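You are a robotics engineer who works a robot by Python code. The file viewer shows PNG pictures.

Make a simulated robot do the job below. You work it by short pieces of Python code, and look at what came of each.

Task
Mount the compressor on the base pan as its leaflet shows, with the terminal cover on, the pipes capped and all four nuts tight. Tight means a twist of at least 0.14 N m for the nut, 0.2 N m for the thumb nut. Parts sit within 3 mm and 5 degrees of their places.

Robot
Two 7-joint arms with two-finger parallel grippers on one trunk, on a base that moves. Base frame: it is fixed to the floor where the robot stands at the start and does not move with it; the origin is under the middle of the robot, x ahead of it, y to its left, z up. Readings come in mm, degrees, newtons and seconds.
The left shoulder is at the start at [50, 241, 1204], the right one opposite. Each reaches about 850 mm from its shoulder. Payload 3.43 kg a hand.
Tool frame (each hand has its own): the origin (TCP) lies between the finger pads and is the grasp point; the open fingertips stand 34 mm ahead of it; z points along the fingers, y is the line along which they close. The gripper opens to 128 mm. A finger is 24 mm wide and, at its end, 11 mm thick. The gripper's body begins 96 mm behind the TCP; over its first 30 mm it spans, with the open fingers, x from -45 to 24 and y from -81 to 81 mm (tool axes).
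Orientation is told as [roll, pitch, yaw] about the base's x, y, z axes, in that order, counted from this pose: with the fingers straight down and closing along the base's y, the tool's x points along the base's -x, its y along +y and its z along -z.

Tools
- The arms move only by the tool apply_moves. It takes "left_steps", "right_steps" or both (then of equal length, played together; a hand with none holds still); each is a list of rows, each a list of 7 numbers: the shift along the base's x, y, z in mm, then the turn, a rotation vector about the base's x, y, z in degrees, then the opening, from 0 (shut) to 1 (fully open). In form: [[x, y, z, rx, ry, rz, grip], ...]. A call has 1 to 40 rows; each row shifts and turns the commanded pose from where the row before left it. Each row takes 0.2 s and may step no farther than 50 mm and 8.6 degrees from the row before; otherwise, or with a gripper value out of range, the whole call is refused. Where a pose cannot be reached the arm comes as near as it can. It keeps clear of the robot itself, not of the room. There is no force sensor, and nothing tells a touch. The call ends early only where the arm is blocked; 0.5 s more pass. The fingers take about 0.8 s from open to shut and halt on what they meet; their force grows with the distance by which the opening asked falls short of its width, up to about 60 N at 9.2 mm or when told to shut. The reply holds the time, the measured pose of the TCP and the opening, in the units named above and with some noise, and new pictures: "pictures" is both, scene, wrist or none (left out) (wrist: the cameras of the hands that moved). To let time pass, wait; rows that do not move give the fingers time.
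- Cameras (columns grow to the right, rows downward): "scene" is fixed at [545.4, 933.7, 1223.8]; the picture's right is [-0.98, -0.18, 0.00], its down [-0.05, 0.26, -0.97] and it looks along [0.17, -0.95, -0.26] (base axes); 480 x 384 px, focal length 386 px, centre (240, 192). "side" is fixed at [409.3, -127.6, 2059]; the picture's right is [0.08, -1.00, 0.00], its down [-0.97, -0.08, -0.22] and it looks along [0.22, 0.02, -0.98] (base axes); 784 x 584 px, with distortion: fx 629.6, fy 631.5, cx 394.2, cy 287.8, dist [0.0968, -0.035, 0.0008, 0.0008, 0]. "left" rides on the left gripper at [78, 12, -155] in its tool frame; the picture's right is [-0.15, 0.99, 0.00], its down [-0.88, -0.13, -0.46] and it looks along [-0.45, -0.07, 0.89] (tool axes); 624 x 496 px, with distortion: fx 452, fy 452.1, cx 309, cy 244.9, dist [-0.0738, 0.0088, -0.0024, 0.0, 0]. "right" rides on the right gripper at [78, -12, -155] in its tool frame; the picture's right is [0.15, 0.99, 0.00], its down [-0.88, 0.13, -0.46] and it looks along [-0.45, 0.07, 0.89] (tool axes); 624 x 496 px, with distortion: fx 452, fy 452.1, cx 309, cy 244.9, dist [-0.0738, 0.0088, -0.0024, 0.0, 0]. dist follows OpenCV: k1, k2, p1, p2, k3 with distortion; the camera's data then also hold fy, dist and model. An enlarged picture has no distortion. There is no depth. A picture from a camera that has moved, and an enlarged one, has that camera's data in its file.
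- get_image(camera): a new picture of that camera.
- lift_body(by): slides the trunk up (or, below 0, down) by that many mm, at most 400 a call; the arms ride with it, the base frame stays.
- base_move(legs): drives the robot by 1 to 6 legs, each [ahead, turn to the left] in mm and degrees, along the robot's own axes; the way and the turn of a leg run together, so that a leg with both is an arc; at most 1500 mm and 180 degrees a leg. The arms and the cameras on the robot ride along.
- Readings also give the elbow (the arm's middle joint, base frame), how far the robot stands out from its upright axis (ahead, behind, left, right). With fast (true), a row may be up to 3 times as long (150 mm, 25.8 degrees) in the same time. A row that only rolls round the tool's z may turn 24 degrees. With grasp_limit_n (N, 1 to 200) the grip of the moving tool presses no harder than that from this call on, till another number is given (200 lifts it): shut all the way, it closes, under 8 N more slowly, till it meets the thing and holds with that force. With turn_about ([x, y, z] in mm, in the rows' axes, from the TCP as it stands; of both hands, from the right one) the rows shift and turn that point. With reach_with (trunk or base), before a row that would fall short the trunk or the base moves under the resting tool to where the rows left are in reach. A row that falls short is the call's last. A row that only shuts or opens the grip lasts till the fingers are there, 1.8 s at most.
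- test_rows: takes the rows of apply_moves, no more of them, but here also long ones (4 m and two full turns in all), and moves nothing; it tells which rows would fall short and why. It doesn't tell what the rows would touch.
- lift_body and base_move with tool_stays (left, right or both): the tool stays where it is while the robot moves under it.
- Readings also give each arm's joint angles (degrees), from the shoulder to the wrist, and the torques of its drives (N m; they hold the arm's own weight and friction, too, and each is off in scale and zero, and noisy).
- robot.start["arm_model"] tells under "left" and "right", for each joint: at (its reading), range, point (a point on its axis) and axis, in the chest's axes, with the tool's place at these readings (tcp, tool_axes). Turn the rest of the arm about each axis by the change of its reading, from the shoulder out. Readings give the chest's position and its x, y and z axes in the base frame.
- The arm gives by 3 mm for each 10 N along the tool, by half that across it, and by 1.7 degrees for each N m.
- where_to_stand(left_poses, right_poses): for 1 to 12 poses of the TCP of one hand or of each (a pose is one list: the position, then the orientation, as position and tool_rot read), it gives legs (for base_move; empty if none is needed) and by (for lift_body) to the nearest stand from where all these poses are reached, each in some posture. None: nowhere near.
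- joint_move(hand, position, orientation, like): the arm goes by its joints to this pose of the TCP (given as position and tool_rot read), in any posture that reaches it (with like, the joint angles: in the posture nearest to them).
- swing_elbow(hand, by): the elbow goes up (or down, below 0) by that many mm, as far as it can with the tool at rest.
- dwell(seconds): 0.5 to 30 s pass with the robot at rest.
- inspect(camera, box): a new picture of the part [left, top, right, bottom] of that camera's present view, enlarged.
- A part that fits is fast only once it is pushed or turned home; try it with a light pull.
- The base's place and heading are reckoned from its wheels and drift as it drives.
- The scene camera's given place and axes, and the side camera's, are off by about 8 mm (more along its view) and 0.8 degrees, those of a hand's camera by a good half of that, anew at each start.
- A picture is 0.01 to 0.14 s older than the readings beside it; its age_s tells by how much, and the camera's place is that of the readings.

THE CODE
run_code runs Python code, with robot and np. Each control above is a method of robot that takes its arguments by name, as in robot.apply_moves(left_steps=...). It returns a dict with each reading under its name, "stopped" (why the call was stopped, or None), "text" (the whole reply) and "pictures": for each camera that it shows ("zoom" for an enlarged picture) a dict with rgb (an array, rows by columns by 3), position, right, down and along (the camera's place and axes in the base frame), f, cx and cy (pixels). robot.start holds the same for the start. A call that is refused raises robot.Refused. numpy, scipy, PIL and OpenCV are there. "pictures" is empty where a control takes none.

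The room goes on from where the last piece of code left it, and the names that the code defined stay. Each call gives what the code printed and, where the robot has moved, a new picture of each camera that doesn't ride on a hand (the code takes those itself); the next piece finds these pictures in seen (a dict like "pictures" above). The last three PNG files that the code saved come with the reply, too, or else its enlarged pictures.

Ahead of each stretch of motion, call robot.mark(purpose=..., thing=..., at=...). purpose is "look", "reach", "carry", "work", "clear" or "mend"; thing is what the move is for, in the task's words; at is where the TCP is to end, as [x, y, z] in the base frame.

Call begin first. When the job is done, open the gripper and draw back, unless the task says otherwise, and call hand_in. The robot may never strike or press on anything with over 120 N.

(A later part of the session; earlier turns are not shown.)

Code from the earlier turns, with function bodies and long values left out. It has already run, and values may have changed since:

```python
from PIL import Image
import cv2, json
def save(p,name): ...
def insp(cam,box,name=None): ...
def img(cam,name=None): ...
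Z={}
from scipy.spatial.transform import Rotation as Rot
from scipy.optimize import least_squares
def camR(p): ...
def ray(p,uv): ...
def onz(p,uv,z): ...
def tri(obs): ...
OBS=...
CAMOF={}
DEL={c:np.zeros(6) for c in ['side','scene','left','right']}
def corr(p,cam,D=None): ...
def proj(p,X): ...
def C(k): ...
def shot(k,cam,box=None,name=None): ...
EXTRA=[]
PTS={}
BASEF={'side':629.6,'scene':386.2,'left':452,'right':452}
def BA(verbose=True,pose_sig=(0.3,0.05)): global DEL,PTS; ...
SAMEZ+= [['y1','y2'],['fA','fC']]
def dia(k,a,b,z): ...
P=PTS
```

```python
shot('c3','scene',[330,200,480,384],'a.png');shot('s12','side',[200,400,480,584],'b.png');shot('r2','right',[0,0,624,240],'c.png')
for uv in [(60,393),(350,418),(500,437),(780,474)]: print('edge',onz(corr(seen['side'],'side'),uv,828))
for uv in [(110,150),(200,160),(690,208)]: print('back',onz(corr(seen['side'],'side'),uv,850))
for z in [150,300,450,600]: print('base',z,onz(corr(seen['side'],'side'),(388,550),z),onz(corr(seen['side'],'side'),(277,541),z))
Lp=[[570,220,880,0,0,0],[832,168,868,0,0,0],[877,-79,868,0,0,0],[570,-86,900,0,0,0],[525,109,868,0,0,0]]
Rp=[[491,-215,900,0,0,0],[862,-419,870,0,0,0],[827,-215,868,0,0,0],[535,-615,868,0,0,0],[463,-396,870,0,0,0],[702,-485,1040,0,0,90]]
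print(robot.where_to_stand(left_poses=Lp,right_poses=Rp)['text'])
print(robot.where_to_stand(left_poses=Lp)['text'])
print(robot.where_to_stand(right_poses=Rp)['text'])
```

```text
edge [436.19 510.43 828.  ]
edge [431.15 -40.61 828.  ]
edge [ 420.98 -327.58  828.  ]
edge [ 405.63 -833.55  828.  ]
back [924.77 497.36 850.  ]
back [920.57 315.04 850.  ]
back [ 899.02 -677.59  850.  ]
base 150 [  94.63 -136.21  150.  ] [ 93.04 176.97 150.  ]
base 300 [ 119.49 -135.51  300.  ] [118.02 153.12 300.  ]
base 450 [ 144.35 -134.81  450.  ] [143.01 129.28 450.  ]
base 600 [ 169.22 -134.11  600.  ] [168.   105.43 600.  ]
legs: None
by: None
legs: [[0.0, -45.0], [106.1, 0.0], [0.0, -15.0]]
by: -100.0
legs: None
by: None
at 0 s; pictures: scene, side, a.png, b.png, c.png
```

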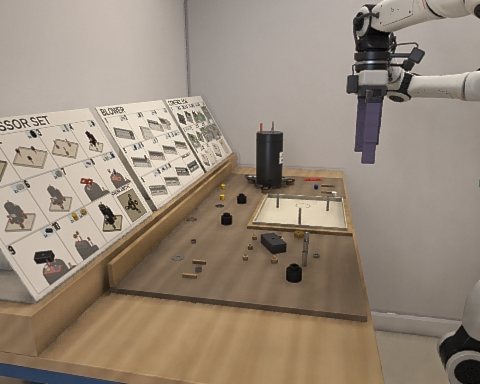

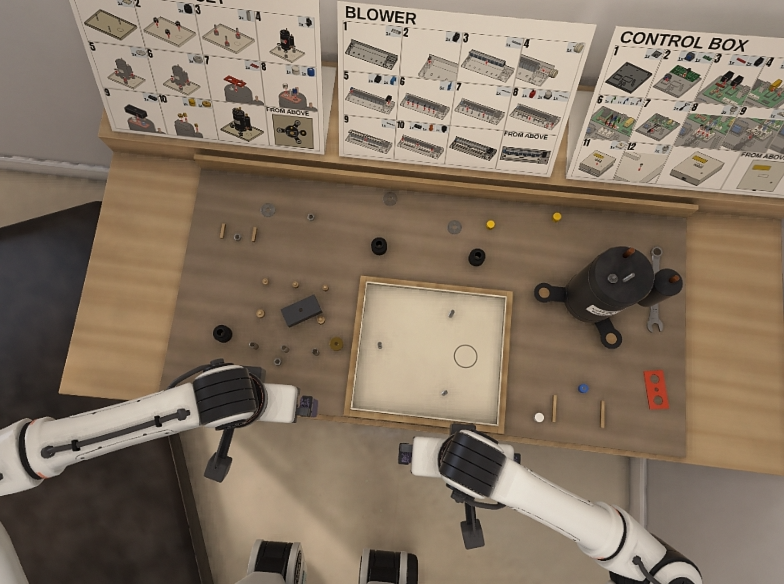

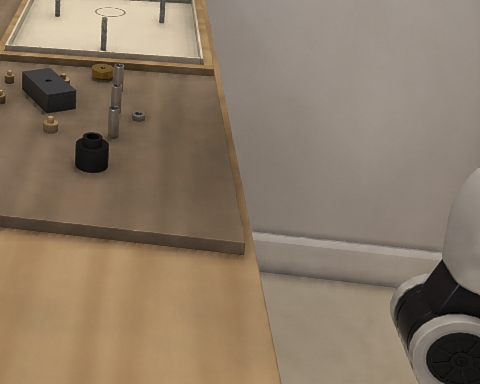

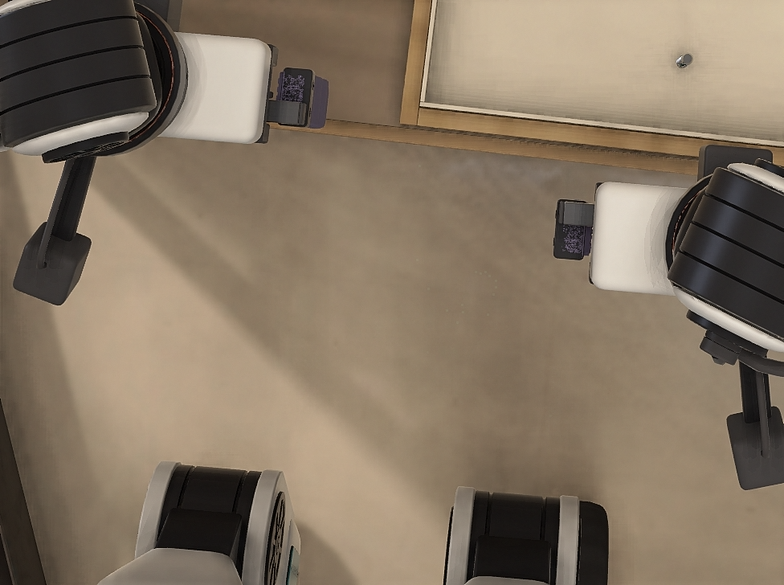

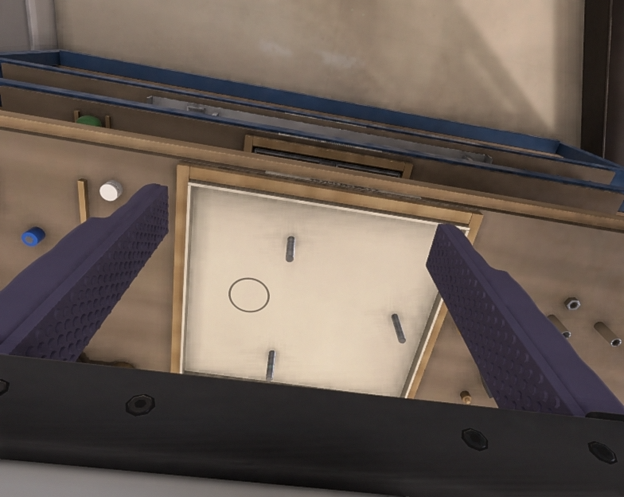

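```python
for uv in [(180,463),(270,472),(470,487),(570,497)]:
    print(uv,[onz(C('s12'),uv,z) for z in (400,500,600)])
for uv in [(391,305),(412,350),(445,240),(479,170)]:
    o,d=ray(C('c3'),uv); print(uv,[o+d*(y-o[1])/d[1] for y in (170,100,-100,-170)])
shot('c4','scene',[330,60,420,170],'a.png');shot('l2','left',[420,140,560,300],'b.png');shot('l3','left',[70,180,220,340],'c.png')
for uv in [(58,50),(555,140),(620,165),(0,62),(0,78),(620,185)]:
    o,d=ray(C('r2'),uv); print(uv,o+d*(430-o[0])/d[0], onz(C('r2'),uv,0))
for legs in [[[877,-79,868,0,0,0]],[[862,-419,870,0,0,0]],[[827,-215,868,0,0,0]],[[765,-263,868,0,0,0]]]:
    print(robot.where_to_stand(right_poses=legs)['text'])
```

```text
(180, 463) [array([134.6 , 170.01, 400.  ]), array([151.27, 152.14, 500.  ]), array([167.93, 134.28, 600.  ])]
(270, 472) [array([133.86,  90.17, 400.  ]), array([150.57,  77.1 , 500.  ]), array([167.27,  64.03, 600.  ])]
(470, 487) [array([136.32, -86.27, 400.  ]), array([152.88, -88.74, 500.  ]), array([169.44, -91.2 , 600.  ])]
(570, 497) [array([ 135.49, -174.43,  400.  ]), array([ 152.1 , -171.59,  500.  ]), array([ 168.71, -168.76,  600.  ])]
(391, 305) [array([267.36, 170.  , 677.26]), array([241.63, 100.  , 627.73]), array([ 168.13, -100.  ,  486.2 ]), array([ 142.4 , -170.  ,  436.67])]
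(412, 350) [array([241.16, 170.  , 626.99]), array([213.01, 100.  , 572.81]), array([ 132.6 , -100.  ,  418.02]), array([ 104.45, -170.  ,  363.84])]
(445, 240) [array([228.25, 170.  , 756.72]), array([198.92, 100.  , 714.52]), array([ 115.09, -100.  ,  593.96]), array([  85.75, -170.  ,  551.76])]
(479, 170) [array([209.54, 170.  , 834.33]), array([178.48, 100.  , 799.3 ]), array([  89.72, -100.  ,  699.2 ]), array([  58.65, -170.  ,  664.17])]
(58, 50) [ 430.   -876.4   -20.17] [ 427.99 -866.01    0.  ]
(555, 140) [430.   375.68 233.25] [459.01 514.66   0.  ]
(620, 165) [430.   390.06 445.33] [500.12 734.02   0.  ]
(0, 62) [ 430.   -795.32  352.36] [  479.69 -1020.74     0.  ]
(0, 78) [ 430.   -692.35  519.69] [  520.24 -1027.76     0.  ]
(620, 185) [430.   264.84 626.1 ] [557.49 763.03   0.  ]
legs: [[75.0, 0.0], [0.0, 60.0]]
by: -100.0
legs: [[0.0, -76.0], [309.2, 0.0], [0.0, 136.0]]
by: -100.0
legs: [[0.0, -45.0], [106.1, 0.0], [0.0, 105.0]]
by: -100.0
legs: [[0.0, -45.0], [106.1, 0.0], [0.0, 105.0]]
by: 0.0
at 0 s; pictures: scene, side, a.png, b.png, c.png
```

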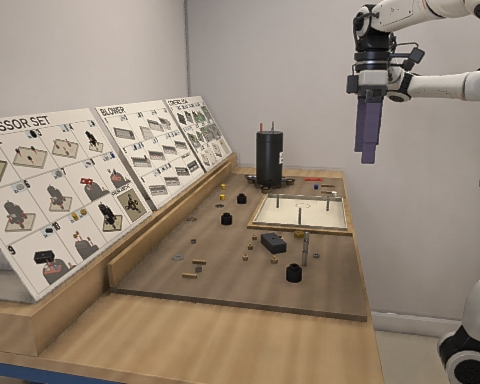

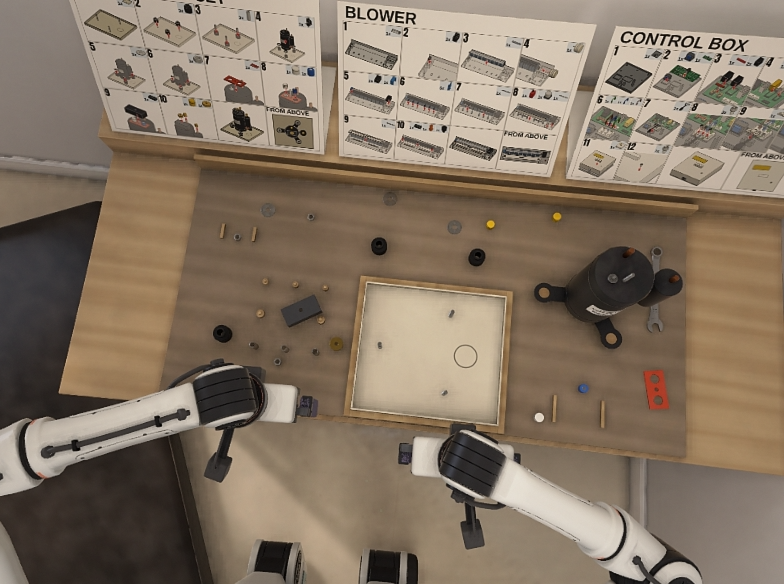

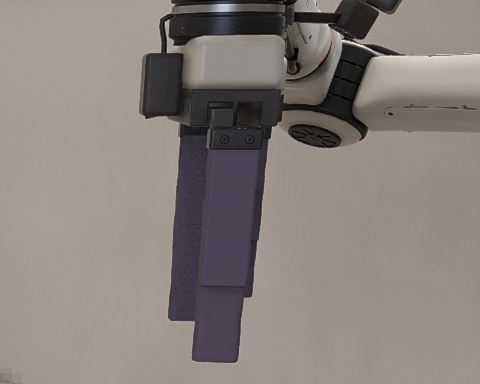

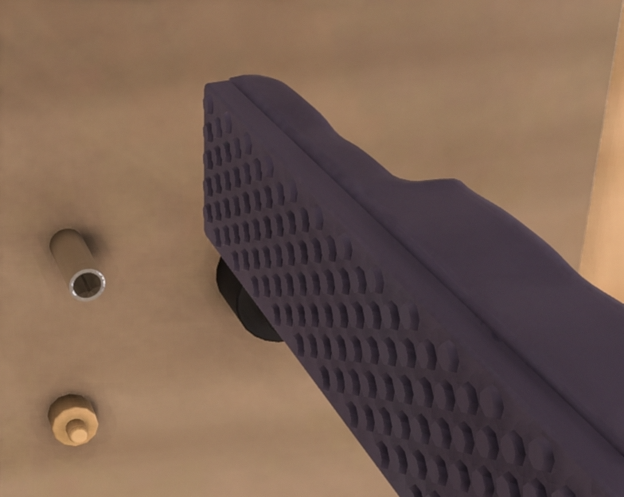

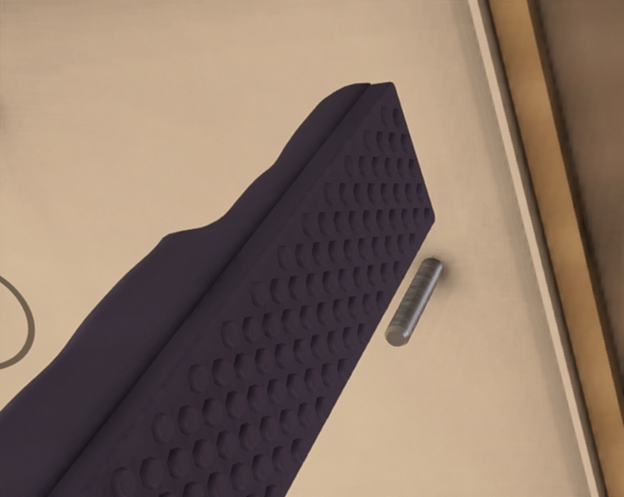

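```python
AM=robot.start['arm_model']
def rv(v): return Rot.from_rotvec(np.radians(v)).as_matrix()
R_DOWN=np.diag([-1.,1,-1])
def toolR(rpy): return Rot.from_euler('xyz',rpy,degrees=True).as_matrix()@R_DOWN
def rpyof(R): return Rot.from_matrix(R@R_DOWN).as_euler('xyz',degrees=True)
def _rot(a,t):
    K=np.array([[0,-a[2],a[1]],[a[2],0,-a[0]],[-a[1],a[0],0]]);return np.eye(3)+np.sin(t)*K+(1-np.cos(t))*K@K
def FK(h,q):
    m=AM[h];R=np.eye(3);t=np.zeros(3);pts=[]
    for i in range(7):
        a=np.array(m['axis'][i]);a=a/np.linalg.norm(a);p=np.array(m['point'][i])
        pts.append(R@p+t)
        Ri=_rot(a,np.radians(q[i]-m['at'][i]));t=R@(p-Ri@p)+t;R=R@Ri
    return R@np.array(m['tcp'])+t,R@np.array(m['tool_axes']).T,np.array(pts)
def IK(h,p,R,q0,chest,w=0.003):
    lo,hi=np.array(AM[h]['range']).T
    def f(q):
        a,B,_=FK(h,q)
        return np.concatenate([a+chest-p,Rot.from_matrix(B@R.T).as_rotvec()*300,w*(q-q0)])
    s=least_squares(f,np.clip(q0,lo+3.1,hi-3.1),bounds=(lo+3,hi-3))
    return s.x,np.linalg.norm(s.fun[:6])
S=robot.start
TL=np.array(S['left_position']);TR=np.array(S['right_position'])
for nm,uv,dz in [('white end',(272,92),125),('white c1',(268,40),128),('white c2',(262,143),128),('carriage',(313,95),105),('cam a',(12,285),165),('cam b',(65,305),165),('cam c',(92,240),165),('cam d',(38,225),165)]:
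    X=onz(C('s12'),uv,TL[2]+dz); print(nm,R_DOWN.T@(X-TL))
for nm,uv,dz in [('white end',(590,238),125),('white c1',(598,183),128),('white c2',(594,290),128),('carriage',(555,228),105),('cam a',(727,415),165),('cam b',(738,488),165),('box',(700,148),125),('box',(770,148),125)]:
    X=onz(C('s12'),uv,TR[2]+dz); print(nm,R_DOWN.T@(X-TR))
shot('c5','scene',[340,10,440,110],'a.png');shot('s13','side',[180,345,330,495],'b.png');shot('s14','side',[385,410,535,560],'c.png')
```

```text
white end [  -3.05  -69.8  -125.  ]
white c1 [ -26.74  -65.55 -128.  ]
white c2 [  20.6   -68.38 -128.  ]
carriage [  -3.89  -86.52 -105.  ]
cam a [  90.12   27.46 -165.  ]
cam b [  96.48    3.19 -165.  ]
cam c [  68.34   -4.69 -165.  ]
cam d [  64.01   19.87 -165.  ]
white end [  -0.57   65.78 -125.  ]
white c1 [ -25.66   64.09 -128.  ]
white c2 [  22.21   62.23 -128.  ]
carriage [  -3.08   82.15 -105.  ]
cam a [  66.98    2.03 -165.  ]
cam b [  96.2    -4.49 -165.  ]
box [ -45.6    17.57 -125.  ]
box [ -48.36  -15.14 -125.  ]
at 0 s; pictures: a.png, b.png, c.png
```

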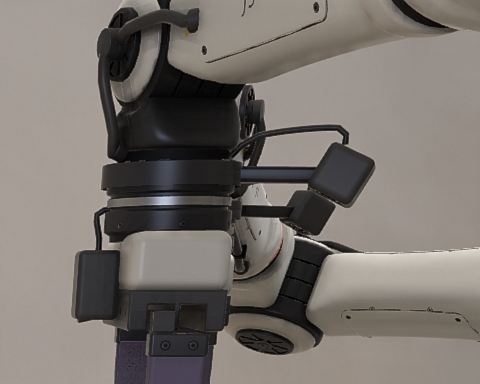

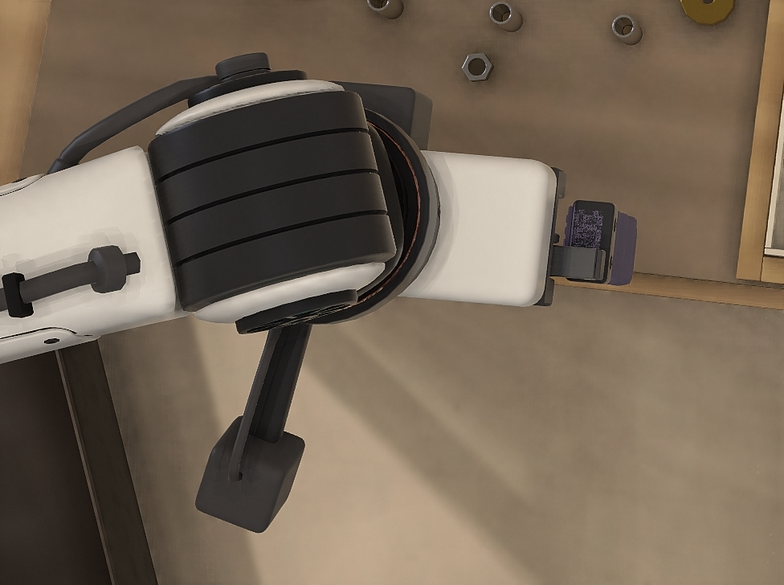

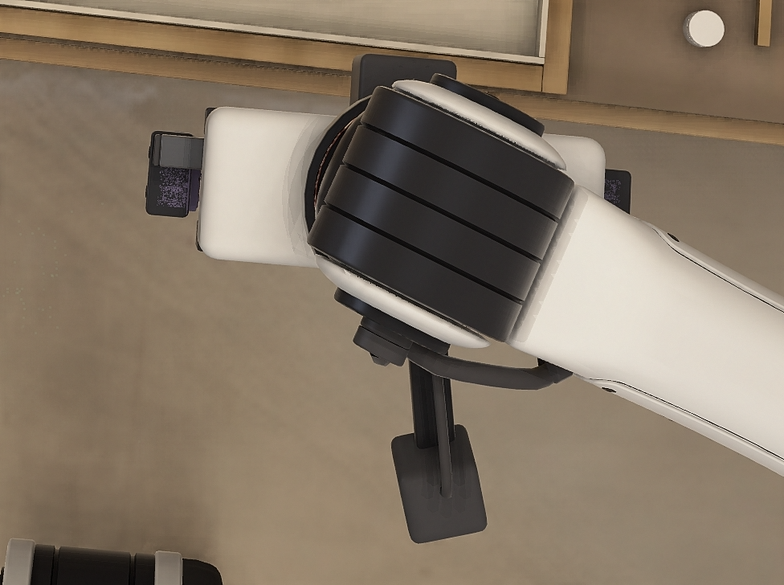

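```python
def circfit(pts):
    pts=np.array(pts)[:,:2];A=np.c_[2*pts,np.ones(len(pts))];s=np.linalg.lstsq(A,(pts**2).sum(1),rcond=None)[0]
    r=np.sqrt(s[2]+s[0]**2+s[1]**2);return s[:2],r,np.linalg.norm(pts-s[:2],axis=1)-r
print('top',circfit([onz(C('s4'),uv,1040) for uv in [(191,235),(240,115),(345,68),(480,125),(535,240),(490,345),(380,402),(240,345)]]))
print('acc',circfit([onz(C('s4'),uv,1020) for uv in [(535,275),(560,222),(612,201),(680,235),(701,285),(675,340),(620,362),(555,335)]]))
for z in (1015,1020,1025): print(z,onz(C('s4'),(636,271),z))
o,d=ray(C('s3'),(109,150));o2,d2=ray(C('s3'),(232,150))
print('width',np.linalg.norm(d-d2)*np.linalg.norm(o-np.array([706,-485,990])))
for nm,uv in [('top',(170,79)),('bot',(170,335)),('wood under foot',(152,353)),('foot top',(152,328))]:
    o,d=ray(C('s3'),uv); print(nm,[o+d*(y-o[1])/d[1] for y in (-485,-440,-397,-377)])
shot('r3','right',[400,190,540,320],'a.png');shot('r4','right',[70,150,210,280],'b.png')
for k,T in [('l2',TL),('l3',TL),('r3',TR),('r4',TR)]:
    for sx in (12,-12):
        print(k,sx,[proj(Z[k],T+R_DOWN@np.array([sx,sy,34])) for sy in (64,-64)])
```

```text
top (array([ 699.22, -484.76]), np.float64(47.32991295423374), array([ 0.01, -1.05,  0.54,  0.13,  0.79, -1.58,  0.45,  0.65]))
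acc (array([ 696.77, -563.69]), np.float64(23.30757789343134), array([-0.32, -0.68,  0.29,  0.26,  0.42, -0.91, -0.13,  1.  ]))
1015 [ 701.78 -571.26 1015.  ]
1020 [ 700.4  -569.15 1020.  ]
1025 [ 699.02 -567.03 1025.  ]
width 100.21284593446734
top [array([ 700.36, -485.  , 1037.97]), array([ 695.44, -440.  , 1043.56]), array([ 690.74, -397.  , 1048.91]), array([ 688.56, -377.  , 1051.4 ])]
bot [array([ 697.13, -485.  ,  823.27]), array([ 692.32, -440.  ,  835.71]), array([ 687.72, -397.  ,  847.59]), array([ 685.58, -377.  ,  853.12])]
wood under foot [array([ 712.17, -485.  ,  806.8 ]), array([ 706.88, -440.  ,  819.76]), array([ 701.82, -397.  ,  832.14]), array([ 699.47, -377.  ,  837.9 ])]
foot top [array([ 712.44, -485.  ,  828.71]), array([ 707.14, -440.  ,  840.97]), array([ 702.07, -397.  ,  852.69]), array([ 699.72, -377.  ,  858.14])]
l2 12 [array([184.87,  72.47]), array([-684.32,  195.46])]
l2 -12 [array([185.54, 226.15]), array([-639.76,  336.82])]
l3 12 [array([1250.71,  -52.38]), array([380.63,  70.73])]
l3 -12 [array([1251.39,  101.45]), array([425.24, 212.23])]
r3 12 [array([233.61,  46.62]), array([-855.92, -106.79])]
r3 -12 [array([178.26, 223.64]), array([-855.62,   86.04])]
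r4 12 [array([1488.51,  199.82]), array([398.98,  46.41])]
r4 -12 [array([1433.16,  376.84]), array([399.28, 239.24])]
at 0 s; pictures: a.png, b.png
```

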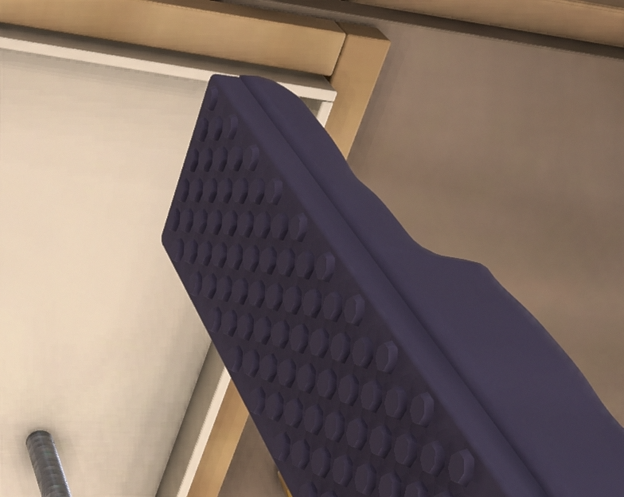

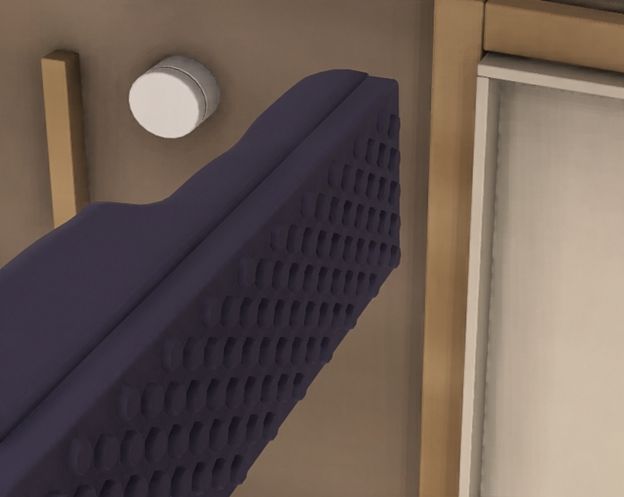

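```python
# rewrite BA with tool-fixed fingertip points and base epochs (odometry offsets)
MOUNT={}
def mount(h):
    s=1 if h=='left' else -1
    T=TL if h=='left' else TR
    p=S['pictures'][h]; R=toolR(S[h+'_tool_rot'])
    return R.T@(np.array(p['position'])-T), R.T@camR(p)
for h in('left','right'): print(h,*mount(h),sep='\n')
def handpts(gap=20):
    def box(x,y,z,s=6):
        g=[np.linspace(a,b,max(2,int(abs(b-a)/s)+1)) for a,b in(x,y,z)]
        G=np.array(np.meshgrid(*g)).reshape(3,-1).T
        m=np.zeros(len(G),bool)
        for i,(a,b) in enumerate((x,y,z)): m|=np.isclose(G[:,i],a)|np.isclose(G[:,i],b)
        return G[m]
    P_=[box((-24,24),(-66,66),(-148,-96)),box((-46,-24),(-18,18),(-142,-98)),box((60,98),(-30,30),(-192,-150)),box((30,60),(-15,15),(-180,-165))]
    for s in(1,-1):
        P_+=[box((-12,12),(s*gap/2,s*(gap/2+11)),(0,34)),box((-14,14),(s*gap/2,s*(gap/2+18)),(-96,0))]
    a=np.linspace(0,2*np.pi,30)
    for z in np.arange(-275,-147,10): P_.append(np.c_[(38 if z>-190 else 45)*np.cos(a),(38 if z>-190 else 45)*np.sin(a),np.full(30,z)])
    return np.vstack(P_)
def cyl_d(X,c,r,z0,z1):
    dr=np.linalg.norm(X[:,:2]-c,axis=1)-r;dz=np.maximum(z0-X[:,2],X[:,2]-z1)
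    return np.where((dr>0)&(dz>0),np.hypot(dr,dz),np.maximum(dr,dz))
def comp_d(X,cen,ang=-1.5,dz=7):
    Rz=rv([0,0,ang])[:2,:2]
    return np.min([cyl_d(X,cen,51,836,1041+dz),cyl_d(X,cen+Rz@[0,-81],24,850,1023+dz),cyl_d(X,cen+Rz@[0,-81],5,1000,1048+dz),cyl_d(X,cen+Rz@[32,0],5,1000,1071+dz),cyl_d(X,cen+Rz@[-11,0],4,1000,1079+dz)],0)
cen=(P['A']+P['B']+P['C'])[:2]/3
HP=handpts(22)
OUT={n:np.degrees(np.arctan2(*(P[n][:2]-cen)[::-1])) for n in 'ABC'};print(cen,OUT)
for n in 'AB':
  for tau in (0,10,15,20,25,30,-10,-15,-20,-25,-30):
    row=[]
    for dphi in range(-105,106,15):
        psi=OUT[n]+dphi+(180 if tau<0 else 0);R=toolR([0,tau,psi])
        tip=np.array([P[n][0],P[n][1],876.]);X=tip+(HP-np.array([0,0,30]))@R.T
        row.append(int(comp_d(X,cen).min()))
    print(n,tau,row)
```

```text
left
[  77.4   11.4 -155.9]
[[-0.15 -0.88 -0.45]
 [ 0.99 -0.13 -0.07]
 [-0.   -0.46  0.89]]
right
[  76.2  -10.  -153.4]
[[ 0.15 -0.88 -0.45]
 [ 0.99  0.13  0.07]
 [-0.   -0.46  0.89]]
[ 568.17 -173.45] {'A': np.float64(88.6424337094343), 'B': np.float64(-31.251227016668505), 'C': np.float64(-151.27881379563993)}
A 0 [-32, -29, -32, -28, -13, 0, -1, -1, -2, -3, -13, -28, -32, -29, -32]
A 10 [-32, -29, -23, -7, 9, 12, 16, 16, 12, 15, 9, -7, -23, -29, -32]
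A 15 [-32, -27, -13, 3, 12, 15, 20, 23, 20, 15, 12, 3, -13, -27, -32]
A 20 [-32, -21, -3, 11, 12, 15, 20, 24, 20, 15, 12, 11, -3, -21, -32]
A 25 [-30, -12, 6, 11, 12, 15, 21, 24, 21, 15, 12, 11, 6, -12, -30]
A 30 [-24, -3, 10, 11, 12, 16, 21, 24, 21, 16, 12, 11, 10, -3, -24]
A -10 [-32, -29, -23, -7, 7, 7, 10, 13, 10, 7, 7, -7, -23, -29, -32]
A -15 [-32, -27, -13, 3, 12, 15, 20, 24, 20, 15, 12, 3, -13, -27, -32]
A -20 [-32, -21, -3, 11, 12, 15, 20, 24, 20, 15, 12, 11, -3, -21, -32]
A -25 [-30, -12, 6, 11, 12, 15, 21, 24, 21, 15, 12, 11, 6, -12, -30]
A -30 [-24, -3, 10, 11, 12, 16, 21, 24, 21, 16, 12, 11, 10, -3, -24]
B 0 [-32, -29, -32, -28, -13, -5, -9, -4, 0, 0, -13, -28, -32, -29, -32]
B 10 [-32, -29, -23, -13, -6, -4, -2, -2, -3, 8, 9, -7, -23, -29, -32]
B 15 [-32, -27, -21, -13, -6, 0, 8, 6, 0, 8, 12, 3, -13, -27, -32]
B 20 [-32, -23, -21, -13, -6, 8, 20, 24, 18, 14, 12, 11, -3, -21, -32]
B 25 [-30, -22, -21, -13, -1, 15, 20, 24, 20, 15, 12, 11, 6, -12, -30]
B 30 [-24, -21, -21, -12, 7, 16, 21, 24, 21, 16, 12, 11, 10, -3, -24]
B -10 [-32, -29, -23, -13, -6, -4, 5, 13, 10, 7, 7, -7, -23, -29, -32]
B -15 [-32, -27, -21, -13, -6, 0, 15, 24, 20, 15, 12, 3, -13, -27, -32]
B -20 [-32, -23, -21, -13, -6, 8, 20, 24, 20, 15, 12, 11, -3, -21, -32]
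B -25 [-30, -22, -21, -13, -1, 15, 20, 24, 20, 15, 12, 11, 6, -12, -30]
B -30 [-24, -21, -21, -12, 7, 16, 21, 24, 21, 16, 12, 11, 10, -3, -24]
at 0 s; pictures: none, as the robot has not moved
```

```python
Q0={h:np.array(S[h+'_joint angles']) for h in('left','right')}
def path_ik(h,poses,chest,q0=None,T0=None):
    q=Q0[h].copy() if q0 is None else q0.copy();out=[]
    p0,R0,_=FK(h,q);p0=p0+chest
    for p,R in poses:
        w=Rot.from_matrix(R@R0.T).as_rotvec();n=int(max(np.linalg.norm(p-p0)/80,np.degrees(np.linalg.norm(w))/25))+1
        for i in range(1,n+1):
            q,e=IK(h,p0+(p-p0)*i/n,Rot.from_rotvec(w*i/n).as_matrix()@R0,q,chest,w=0.02)
        out.append((q.copy(),e));p0,R0=p,R
    return out
def tcp_for(pt,R,d=30,x=0): return np.array(pt,float)-R@np.array([x,0,d])
def armclear(h,q,chest):
    pts=FK(h,q)[2]+chest;e,w=pts[3],pts[5]
    X=np.array([e+(w-e)*t for t in np.linspace(0,1,12)])
    return comp_d(X,cen).min()-42
chest=np.array([210,0,1203.5])
import time
for h,n,tau in [('left','A',22),('left','A',-22),('right','B',22),('right','B',-22),('right','C',22),('right','C',-22)]:
    base=OUT[n]+(180 if tau<0 else 0);base=(base+180)%360-180
    for wrap in (0,360,-360):
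        b=base+wrap
        if abs(b)>260: continue
        pre=[(np.array([*P[n][:2],1000.]),toolR([0,0,b*t])) for t in(.33,.66,1)]
        dl=[0,30,60,30,0,-30,-60]
        po=[(tcp_for([*P[n][:2],876],toolR([0,tau,b+d])),toolR([0,tau,b+d])) for d in dl]
        o=path_ik(h,pre+po,chest)[3:]
        print(h,n,tau,round(b),[(d,round(e),round(q[6]),round(q[5]),round(armclear(h,q,chest))) for d,(q,e) in zip(dl,o) if True])
```

```text
left A 22 89 [(0, 0, 169, -20, 113), (30, 28, 169, -4, 115), (60, 146, 169, -4, 149), (30, 28, 169, -4, 115), (0, 0, 154, -15, 113), (-30, 0, 120, -38, 108), (-60, 0, 89, -59, 92)]
left A -22 -91 [(0, 0, 1, -55, 113), (30, 0, 46, -63, 108), (60, 0, 82, -79, 92), (30, 0, 46, -64, 108), (0, 0, 0, -58, 113), (-30, 0, -43, -67, 108), (-60, 0, -78, -79, 92)]
right B 22 -31 [(0, 0, -108, 100, 78), (30, 0, -134, 107, 62), (60, 0, -157, 110, 49), (30, 0, -134, 107, 62), (0, 0, -108, 100, 78), (-30, 0, -80, 88, 85), (-60, 0, -49, 76, 72)]
right B -22 149 [(0, 270, -169, 36, 61), (30, 275, -157, -19, 136), (60, 285, -169, -21, 138), (30, 275, -157, -19, 136), (0, 276, -126, -12, 130), (-30, 268, -95, -3, 126), (-60, 116, -169, 34, 4)]
right B -22 -211 [(0, 0, 72, 101, 75), (30, 0, 46, 108, 59), (60, 0, 23, 112, 46), (30, 0, 46, 108, 59), (0, 0, 72, 101, 76), (-30, 0, 100, 90, 84), (-60, 0, 131, 77, 72)]
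right C 22 -151 [(0, 64, 1, 112, 60), (30, 29, -27, 112, 79), (60, 0, -48, 112, 73), (30, 29, -27, 112, 79), (0, 64, 1, 112, 60), (-30, 74, 63, 112, 31), (-60, 48, 127, 112, 41)]
right C 22 209 [(0, 73, -150, 65, 90), (30, 35, -169, 64, 96), (60, 55, -169, 64, 77), (30, 35, -169, 64, 96), (0, 73, -150, 65, 90), (-30, 112, -124, 61, 90), (-60, 144, -93, 52, 93)]
right C -22 29 [(0, 64, -169, 102, 60), (30, 36, -169, 47, 64), (60, 85, -169, 42, 33), (30, 36, -169, 47, 64), (0, 64, -145, 66, 60), (-30, 74, -117, 112, 31), (-60, 48, -53, 112, 41)]
at 0 s; pictures: none, as the robot has not moved
```

```python
def scan(h,n,tau,b,chest,dl=(0,30,60,30,0,-30,-60)):
    pre=[(np.array([*P[n][:2],1000.]),toolR([0,0,b*t])) for t in(.33,.66,1)]
    po=[(tcp_for([*P[n][:2],876],toolR([0,tau,b+d])),toolR([0,tau,b+d])) for d in dl]
    o=path_ik(h,pre+po,chest)[3:]
    print(h,n,tau,round(b),[(d,round(e),round(q[3]),round(q[5]),round(q[6]),round(armclear(h,q,chest))) for d,(q,e) in zip(dl,o)][2:])
for bx in (120,150,180,210):
    chest=np.array([bx,0,1203.5]);print('b',bx)
    scan('right','C',22,-151,chest);scan('left','C',22,-151,chest);scan('left','C',-22,29,chest)
    scan('right','B',22,-31,chest);scan('left','A',-22,-91,chest)
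```

```text
b 120
right C 22 -151 [(60, 0, 120, 69, -43, 73), (30, 0, 131, 63, -4, 102), (0, 0, 140, 70, 40, 113), (-30, 3, 141, 92, 75, 104), (-60, 0, 137, 112, 106, 92)]
left C 22 -151 [(60, 106, 68, -99, -3, 51), (30, 93, 75, -100, -28, 73), (0, 64, 80, -99, -55, 88), (-30, 26, 82, -95, -82, 97), (-60, 0, 85, -86, -109, 92)]
left C -22 29 [(60, 110, 65, -102, 169, 35), (30, 93, 75, -100, 152, 73), (0, 64, 80, -99, 125, 88), (-30, 26, 82, -95, 98, 97), (-60, 0, 85, -86, 71, 92)]
right B 22 -31 [(60, 19, 59, 103, -169, 37), (30, 0, 45, 103, -153, 52), (0, 0, 52, 97, -125, 64), (-30, 0, 67, 86, -94, 77), (-60, 0, 83, 73, -60, 71)]
left A -22 -91 [(60, 0, 99, -69, 68, 92), (30, 0, 97, -59, 28, 108), (0, 0, 87, -61, -19, 113), (-30, 0, 71, -73, -60, 108), (-60, 0, 51, -87, -97, 92)]
b 150
right C 22 -151 [(60, 0, 127, 71, -41, 73), (30, 0, 137, 64, -2, 102), (0, 18, 141, 77, 34, 98), (-30, 27, 141, 112, 53, 78), (-60, 6, 141, 112, 112, 86)]
left C 22 -151 [(60, 105, 72, -100, 1, 43), (30, 94, 79, -102, -25, 65), (0, 68, 84, -101, -51, 81), (-30, 30, 87, -98, -79, 91), (-60, 0, 89, -89, -106, 89)]
left C -22 29 [(60, 113, 68, -106, 169, 21), (30, 94, 79, -102, 155, 66), (0, 67, 84, -101, 129, 81), (-30, 30, 87, -98, 101, 91), (-60, 0, 89, -89, 74, 89)]
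right B 22 -31 [(60, 0, 63, 108, -169, 43), (30, 0, 60, 106, -145, 49), (0, 0, 65, 100, -118, 64), (-30, 0, 77, 90, -88, 77), (-60, 0, 91, 78, -55, 70)]
left A -22 -91 [(60, 0, 105, -72, 73, 92), (30, 0, 103, -60, 34, 108), (0, 0, 94, -60, -12, 113), (-30, 0, 80, -71, -54, 108), (-60, 0, 63, -84, -90, 92)]
b 180
right C 22 -151 [(60, 0, 133, 85, -41, 73), (30, 7, 141, 82, -9, 96), (0, 41, 141, 112, 3, 80), (-30, 51, 141, 112, 57, 54), (-60, 28, 141, 112, 119, 63)]
left C 22 -151 [(60, 105, 76, -101, 5, 35), (30, 97, 83, -103, -21, 58), (0, 72, 88, -104, -48, 73), (-30, 36, 92, -101, -76, 84), (-60, 0, 93, -93, -103, 86)]
left C -22 29 [(60, 119, 73, -111, 169, 8), (30, 97, 83, -103, 159, 58), (0, 72, 88, -104, 132, 73), (-30, 36, 92, -101, 104, 84), (-60, 0, 93, -93, 77, 86)]
right B 22 -31 [(60, 0, 74, 110, -163, 43), (30, 0, 71, 108, -139, 53), (0, 0, 76, 101, -113, 70), (-30, 0, 86, 91, -84, 80), (-60, 0, 99, 78, -52, 71)]
left A -22 -91 [(60, 0, 110, -75, 78, 92), (30, 0, 109, -62, 40, 108), (0, 0, 101, -59, -6, 113), (-30, 0, 88, -68, -48, 108), (-60, 0, 72, -82, -84, 92)]
b 210
right C 22 -151 [(60, 0, 138, 112, -48, 73), (30, 29, 141, 112, -28, 79), (0, 64, 141, 112, 1, 60), (-30, 74, 141, 112, 63, 31), (-60, 48, 141, 112, 126, 41)]
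left C 22 -151 [(60, 106, 80, -102, 9, 27), (30, 101, 87, -105, -17, 51), (0, 79, 92, -107, -46, 64), (-30, 43, 96, -105, -74, 78), (-60, 3, 97, -99, -101, 81)]
left C -22 29 [(60, 126, 76, -112, 169, -7), (30, 101, 87, -105, 163, 51), (0, 78, 92, -107, 134, 64), (-30, 43, 96, -105, 106, 78), (-60, 3, 97, -99, 79, 81)]
right B 22 -31 [(60, 0, 83, 110, -157, 49), (30, 0, 81, 107, -134, 62), (0, 0, 85, 100, -108, 78), (-30, 0, 94, 89, -81, 85), (-60, 0, 106, 76, -49, 72)]
left A -22 -91 [(60, 0, 114, -79, 83, 92), (30, 0, 114, -64, 46, 108), (0, 0, 107, -58, 1, 113), (-30, 0, 95, -66, -42, 108), (-60, 0, 80, -79, -78, 92)]
at 0 s; pictures: none, as the robot has not moved
```

```python
robot.mark(purpose='reach',thing='rubber grommets: stand nearer to the bench',at=[604,72,1091])
r=robot.base_move(legs=[[170,0]])
print(r['text'])
LAST=r
EPOCH={k:0 for k in Z}
CUR=1
def shot(k,cam,box=None,name=None):
    p=insp(cam,box) if box is not None else img(cam)
    Z[k]=p;CAMOF[k]=cam;EPOCH[k]=CUR if cam in('left','right') else 0
    if name: save(p,name)
    return p
shot('L1','left',None,'a.png');shot('R1','right',None,'b.png')
for h,k in(('left','L1'),('right','R1')):
    R=toolR(r[h+'_tool_rot']);print(R.T@(Z[k]['position']-np.array(r[h+'_position'])))
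```

```text
time: 6.0
left_position: [583.6, 69.8, 1091.6]
left_tool_rot: [0.0, 0.0, 0.0]
left_finger_gap: 128.0
left_joint angles: [117.2, 23.4, -101.9, 96.0, 114.7, -87.1, 69.4]
left_joint torques: [12.58, 0.34, 6.22, -1.82, 0.11, -0.01, -0.05]
left_elbow: [459.1, 344.1, 1332.6]
right_position: [529.4, -218.2, 1085.0]
right_tool_rot: [0.0, 0.0, 0.0]
right_finger_gap: 127.9
right_joint angles: [85.8, 49.3, -61.6, 116.7, -80.6, 113.6, -111.3]
right_joint torques: [11.39, -0.14, 5.7, -0.8, 0.02, 0.01, 0.01]
right_elbow: [414.5, -466.0, 1198.8]
trunk travel left (down, up): [-375.0, 26.0]
robot x, y, heading: [148.7, 1.2, -0.1]
stands out: [480.0, 280.0, 409.0, 534.0]
chest position: [147.8, -0.8, 1203.4]
chest axes: [[1.0, -0.0006, 0.0], [0.0006, 1.0, 0.0], [0.0, 0.0, 1.0]]
stopped in leg 1: the robot was blocked (the scanner: something stands in the base's way); the commanded pose is now the measured one
[  78.5   13.6 -154.9]
[  75.8  -10.6 -155. ]
at 6 s; pictures: scene, side, a.png, b.png
```

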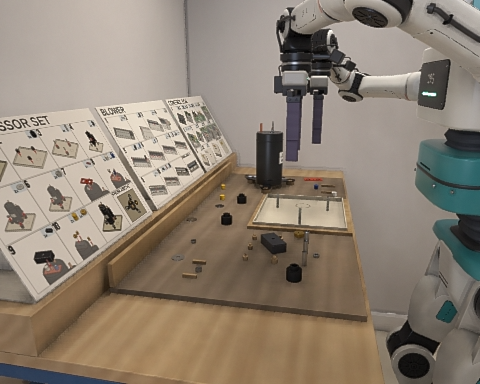

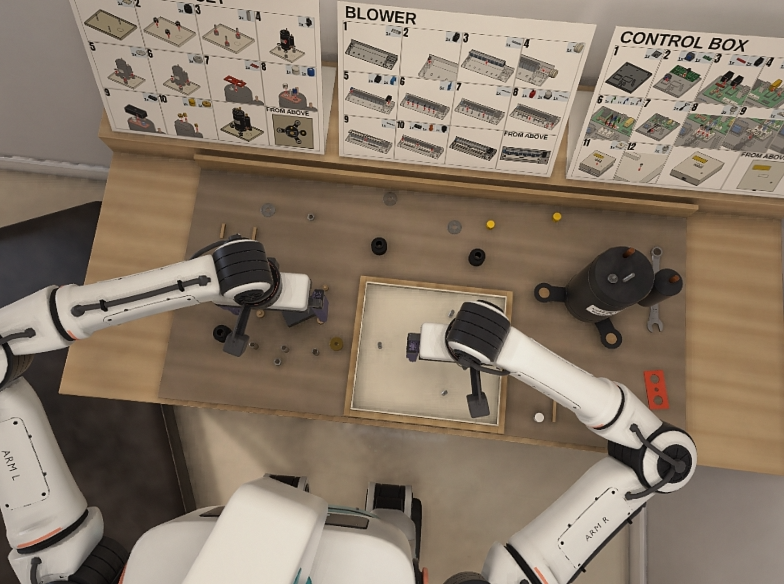

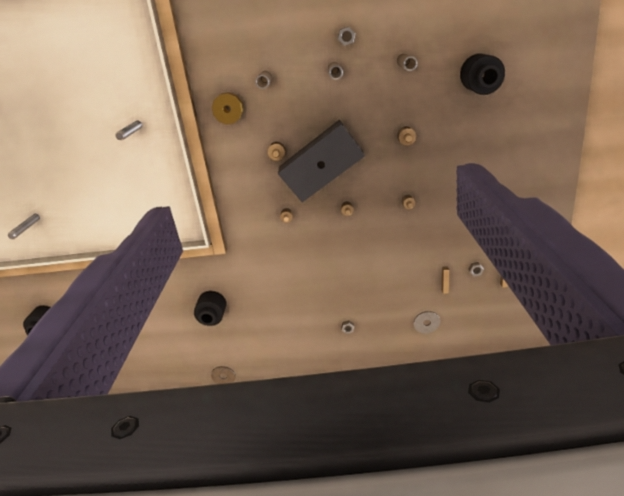

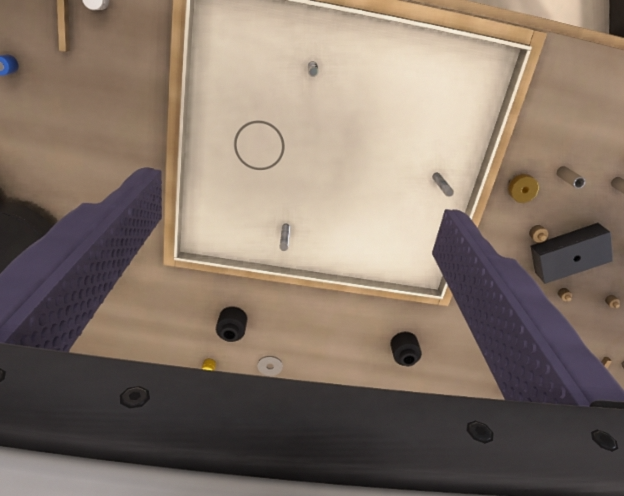

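```python
for h,k in(('left','L1'),('right','R1')):
    p0=S['pictures'][h];p1=Z[k]
    print(p0['position'],p1['position'],p1['position']-p0['position'],np.degrees(Rot.from_matrix(camR(p1)@camR(p0).T).as_rotvec()))
    print(r[h+'_position'],r[h+'_tool_rot'])
def show(k,names,fn,scale=1):
    im=np.ascontiguousarray(Z[k]['rgb']).astype(np.uint8).copy()
    for n in names:
        u=proj(C(k),PTS[n])
        if 0<u[0]<im.shape[1] and 0<u[1]<im.shape[0]:
            cv2.drawMarker(im,(int(round(u[0])),int(round(u[1]))),(255,0,0),cv2.MARKER_CROSS,7,1);print(k,n,u.round(1),end='; ')
    Image.fromarray(im).save(fn);print()
shot('l4','left',[200,15,420,190],'a.png');shot('l5','left',[330,30,520,180],'b.png');shot('l6','left',[180,180,500,400],'c.png')
```

```text
[ 356.4   83.6 1246.7] [ 505.1   83.4 1246.5] [148.7  -0.2  -0.2] [-0.05 -0.03 -0.05]
[583.6, 69.8, 1091.6] [0.0, 0.0, 0.0]
[ 306.4 -227.4 1238.8] [ 453.6 -228.8 1240. ] [147.2  -1.4   1.2] [-0.06 -0.07 -0.1 ]
[529.4, -218.2, 1085.0] [0.0, 0.0, 0.0]
at 6 s; pictures: a.png, b.png, c.png
```

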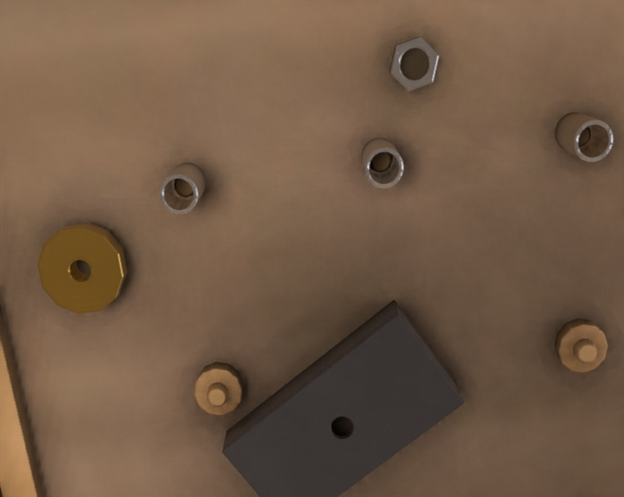

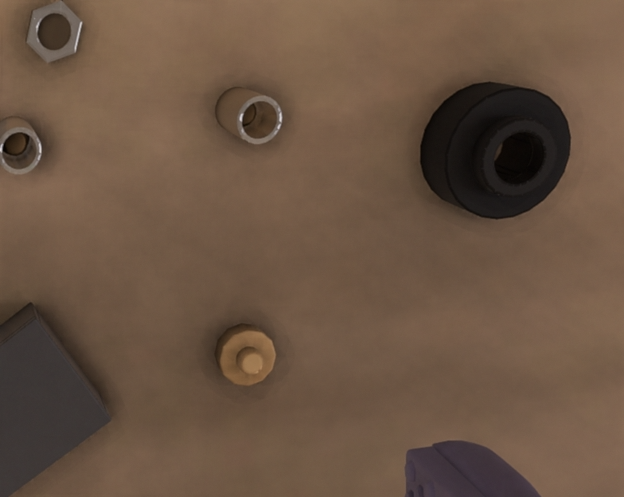

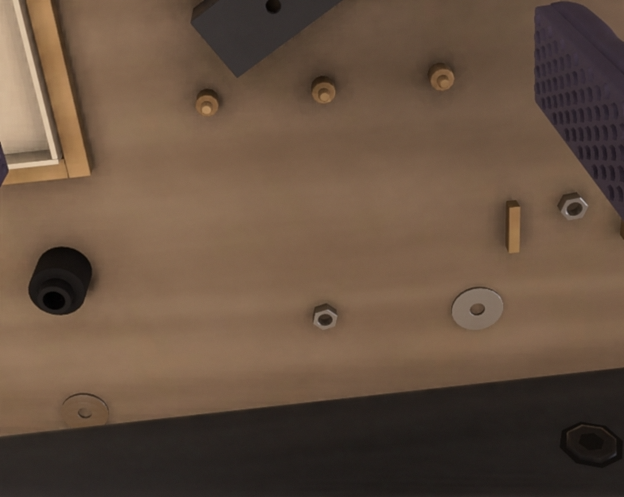

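```python
def add(k,**kw):
    for n,uv in kw.items():
        OBS.setdefault(n,[]); OBS[n]=[o for o in OBS[n] if o[0]!=k]+[(k,uv)]
add('l4',slR=(179,194),slM=(385,167),slL=(594,141),nut1=(414.5,64),thumb=(79.5,270),covH=(342,427),cov4=(398,309),cov1=(464,402),cov3=(223,451),p1=(586,351),p2=(217,396))
add('l5',g1=(518,158.5))
add('l6',g2=(55,299),w2=(85,412),nut3=(325,319),w1=(477.5,309),nut2=(574,208),p3=(324,94),p4=(206,108),cov2=(238,77))
shot('r5','right',[220,45,470,260],'a.png');shot('r6','right',[190,220,440,390],'b.png');shot('l7','left',[0,110,170,250],'c.png')
```

```text
at 6 s; pictures: a.png, b.png, c.png
```

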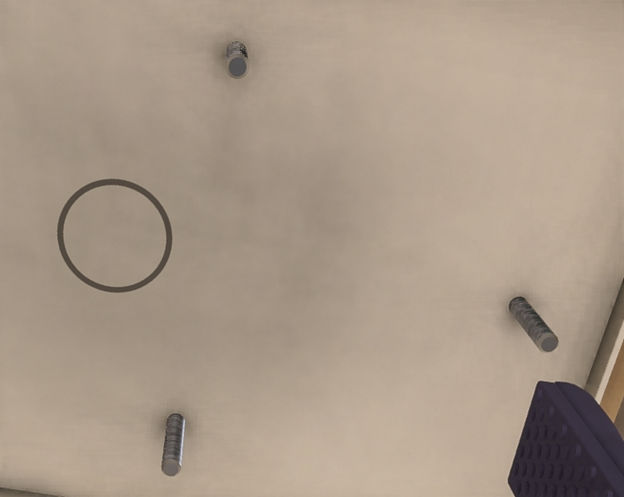

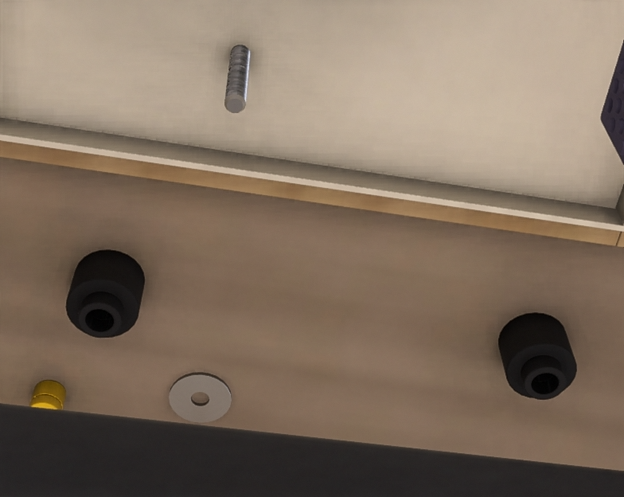

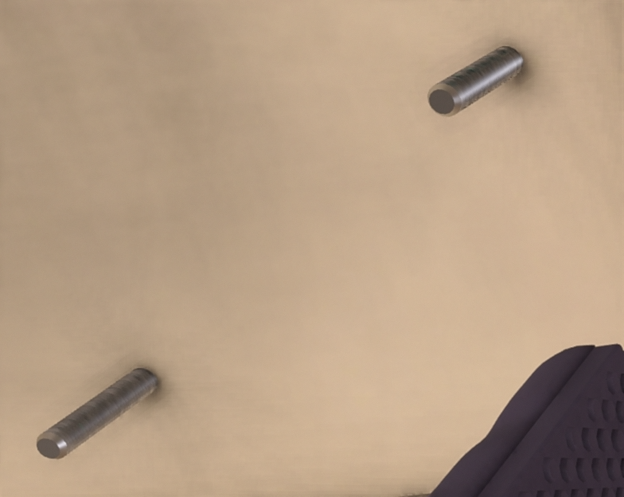

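```python
shot('r7','right',[470,150,624,320],'a.png');shot('c6','scene',[255,185,335,235],'b.png');shot('s15','side',[345,300,465,420],'c.png')
```

```text
at 6 s; pictures: a.png, b.png, c.png
```

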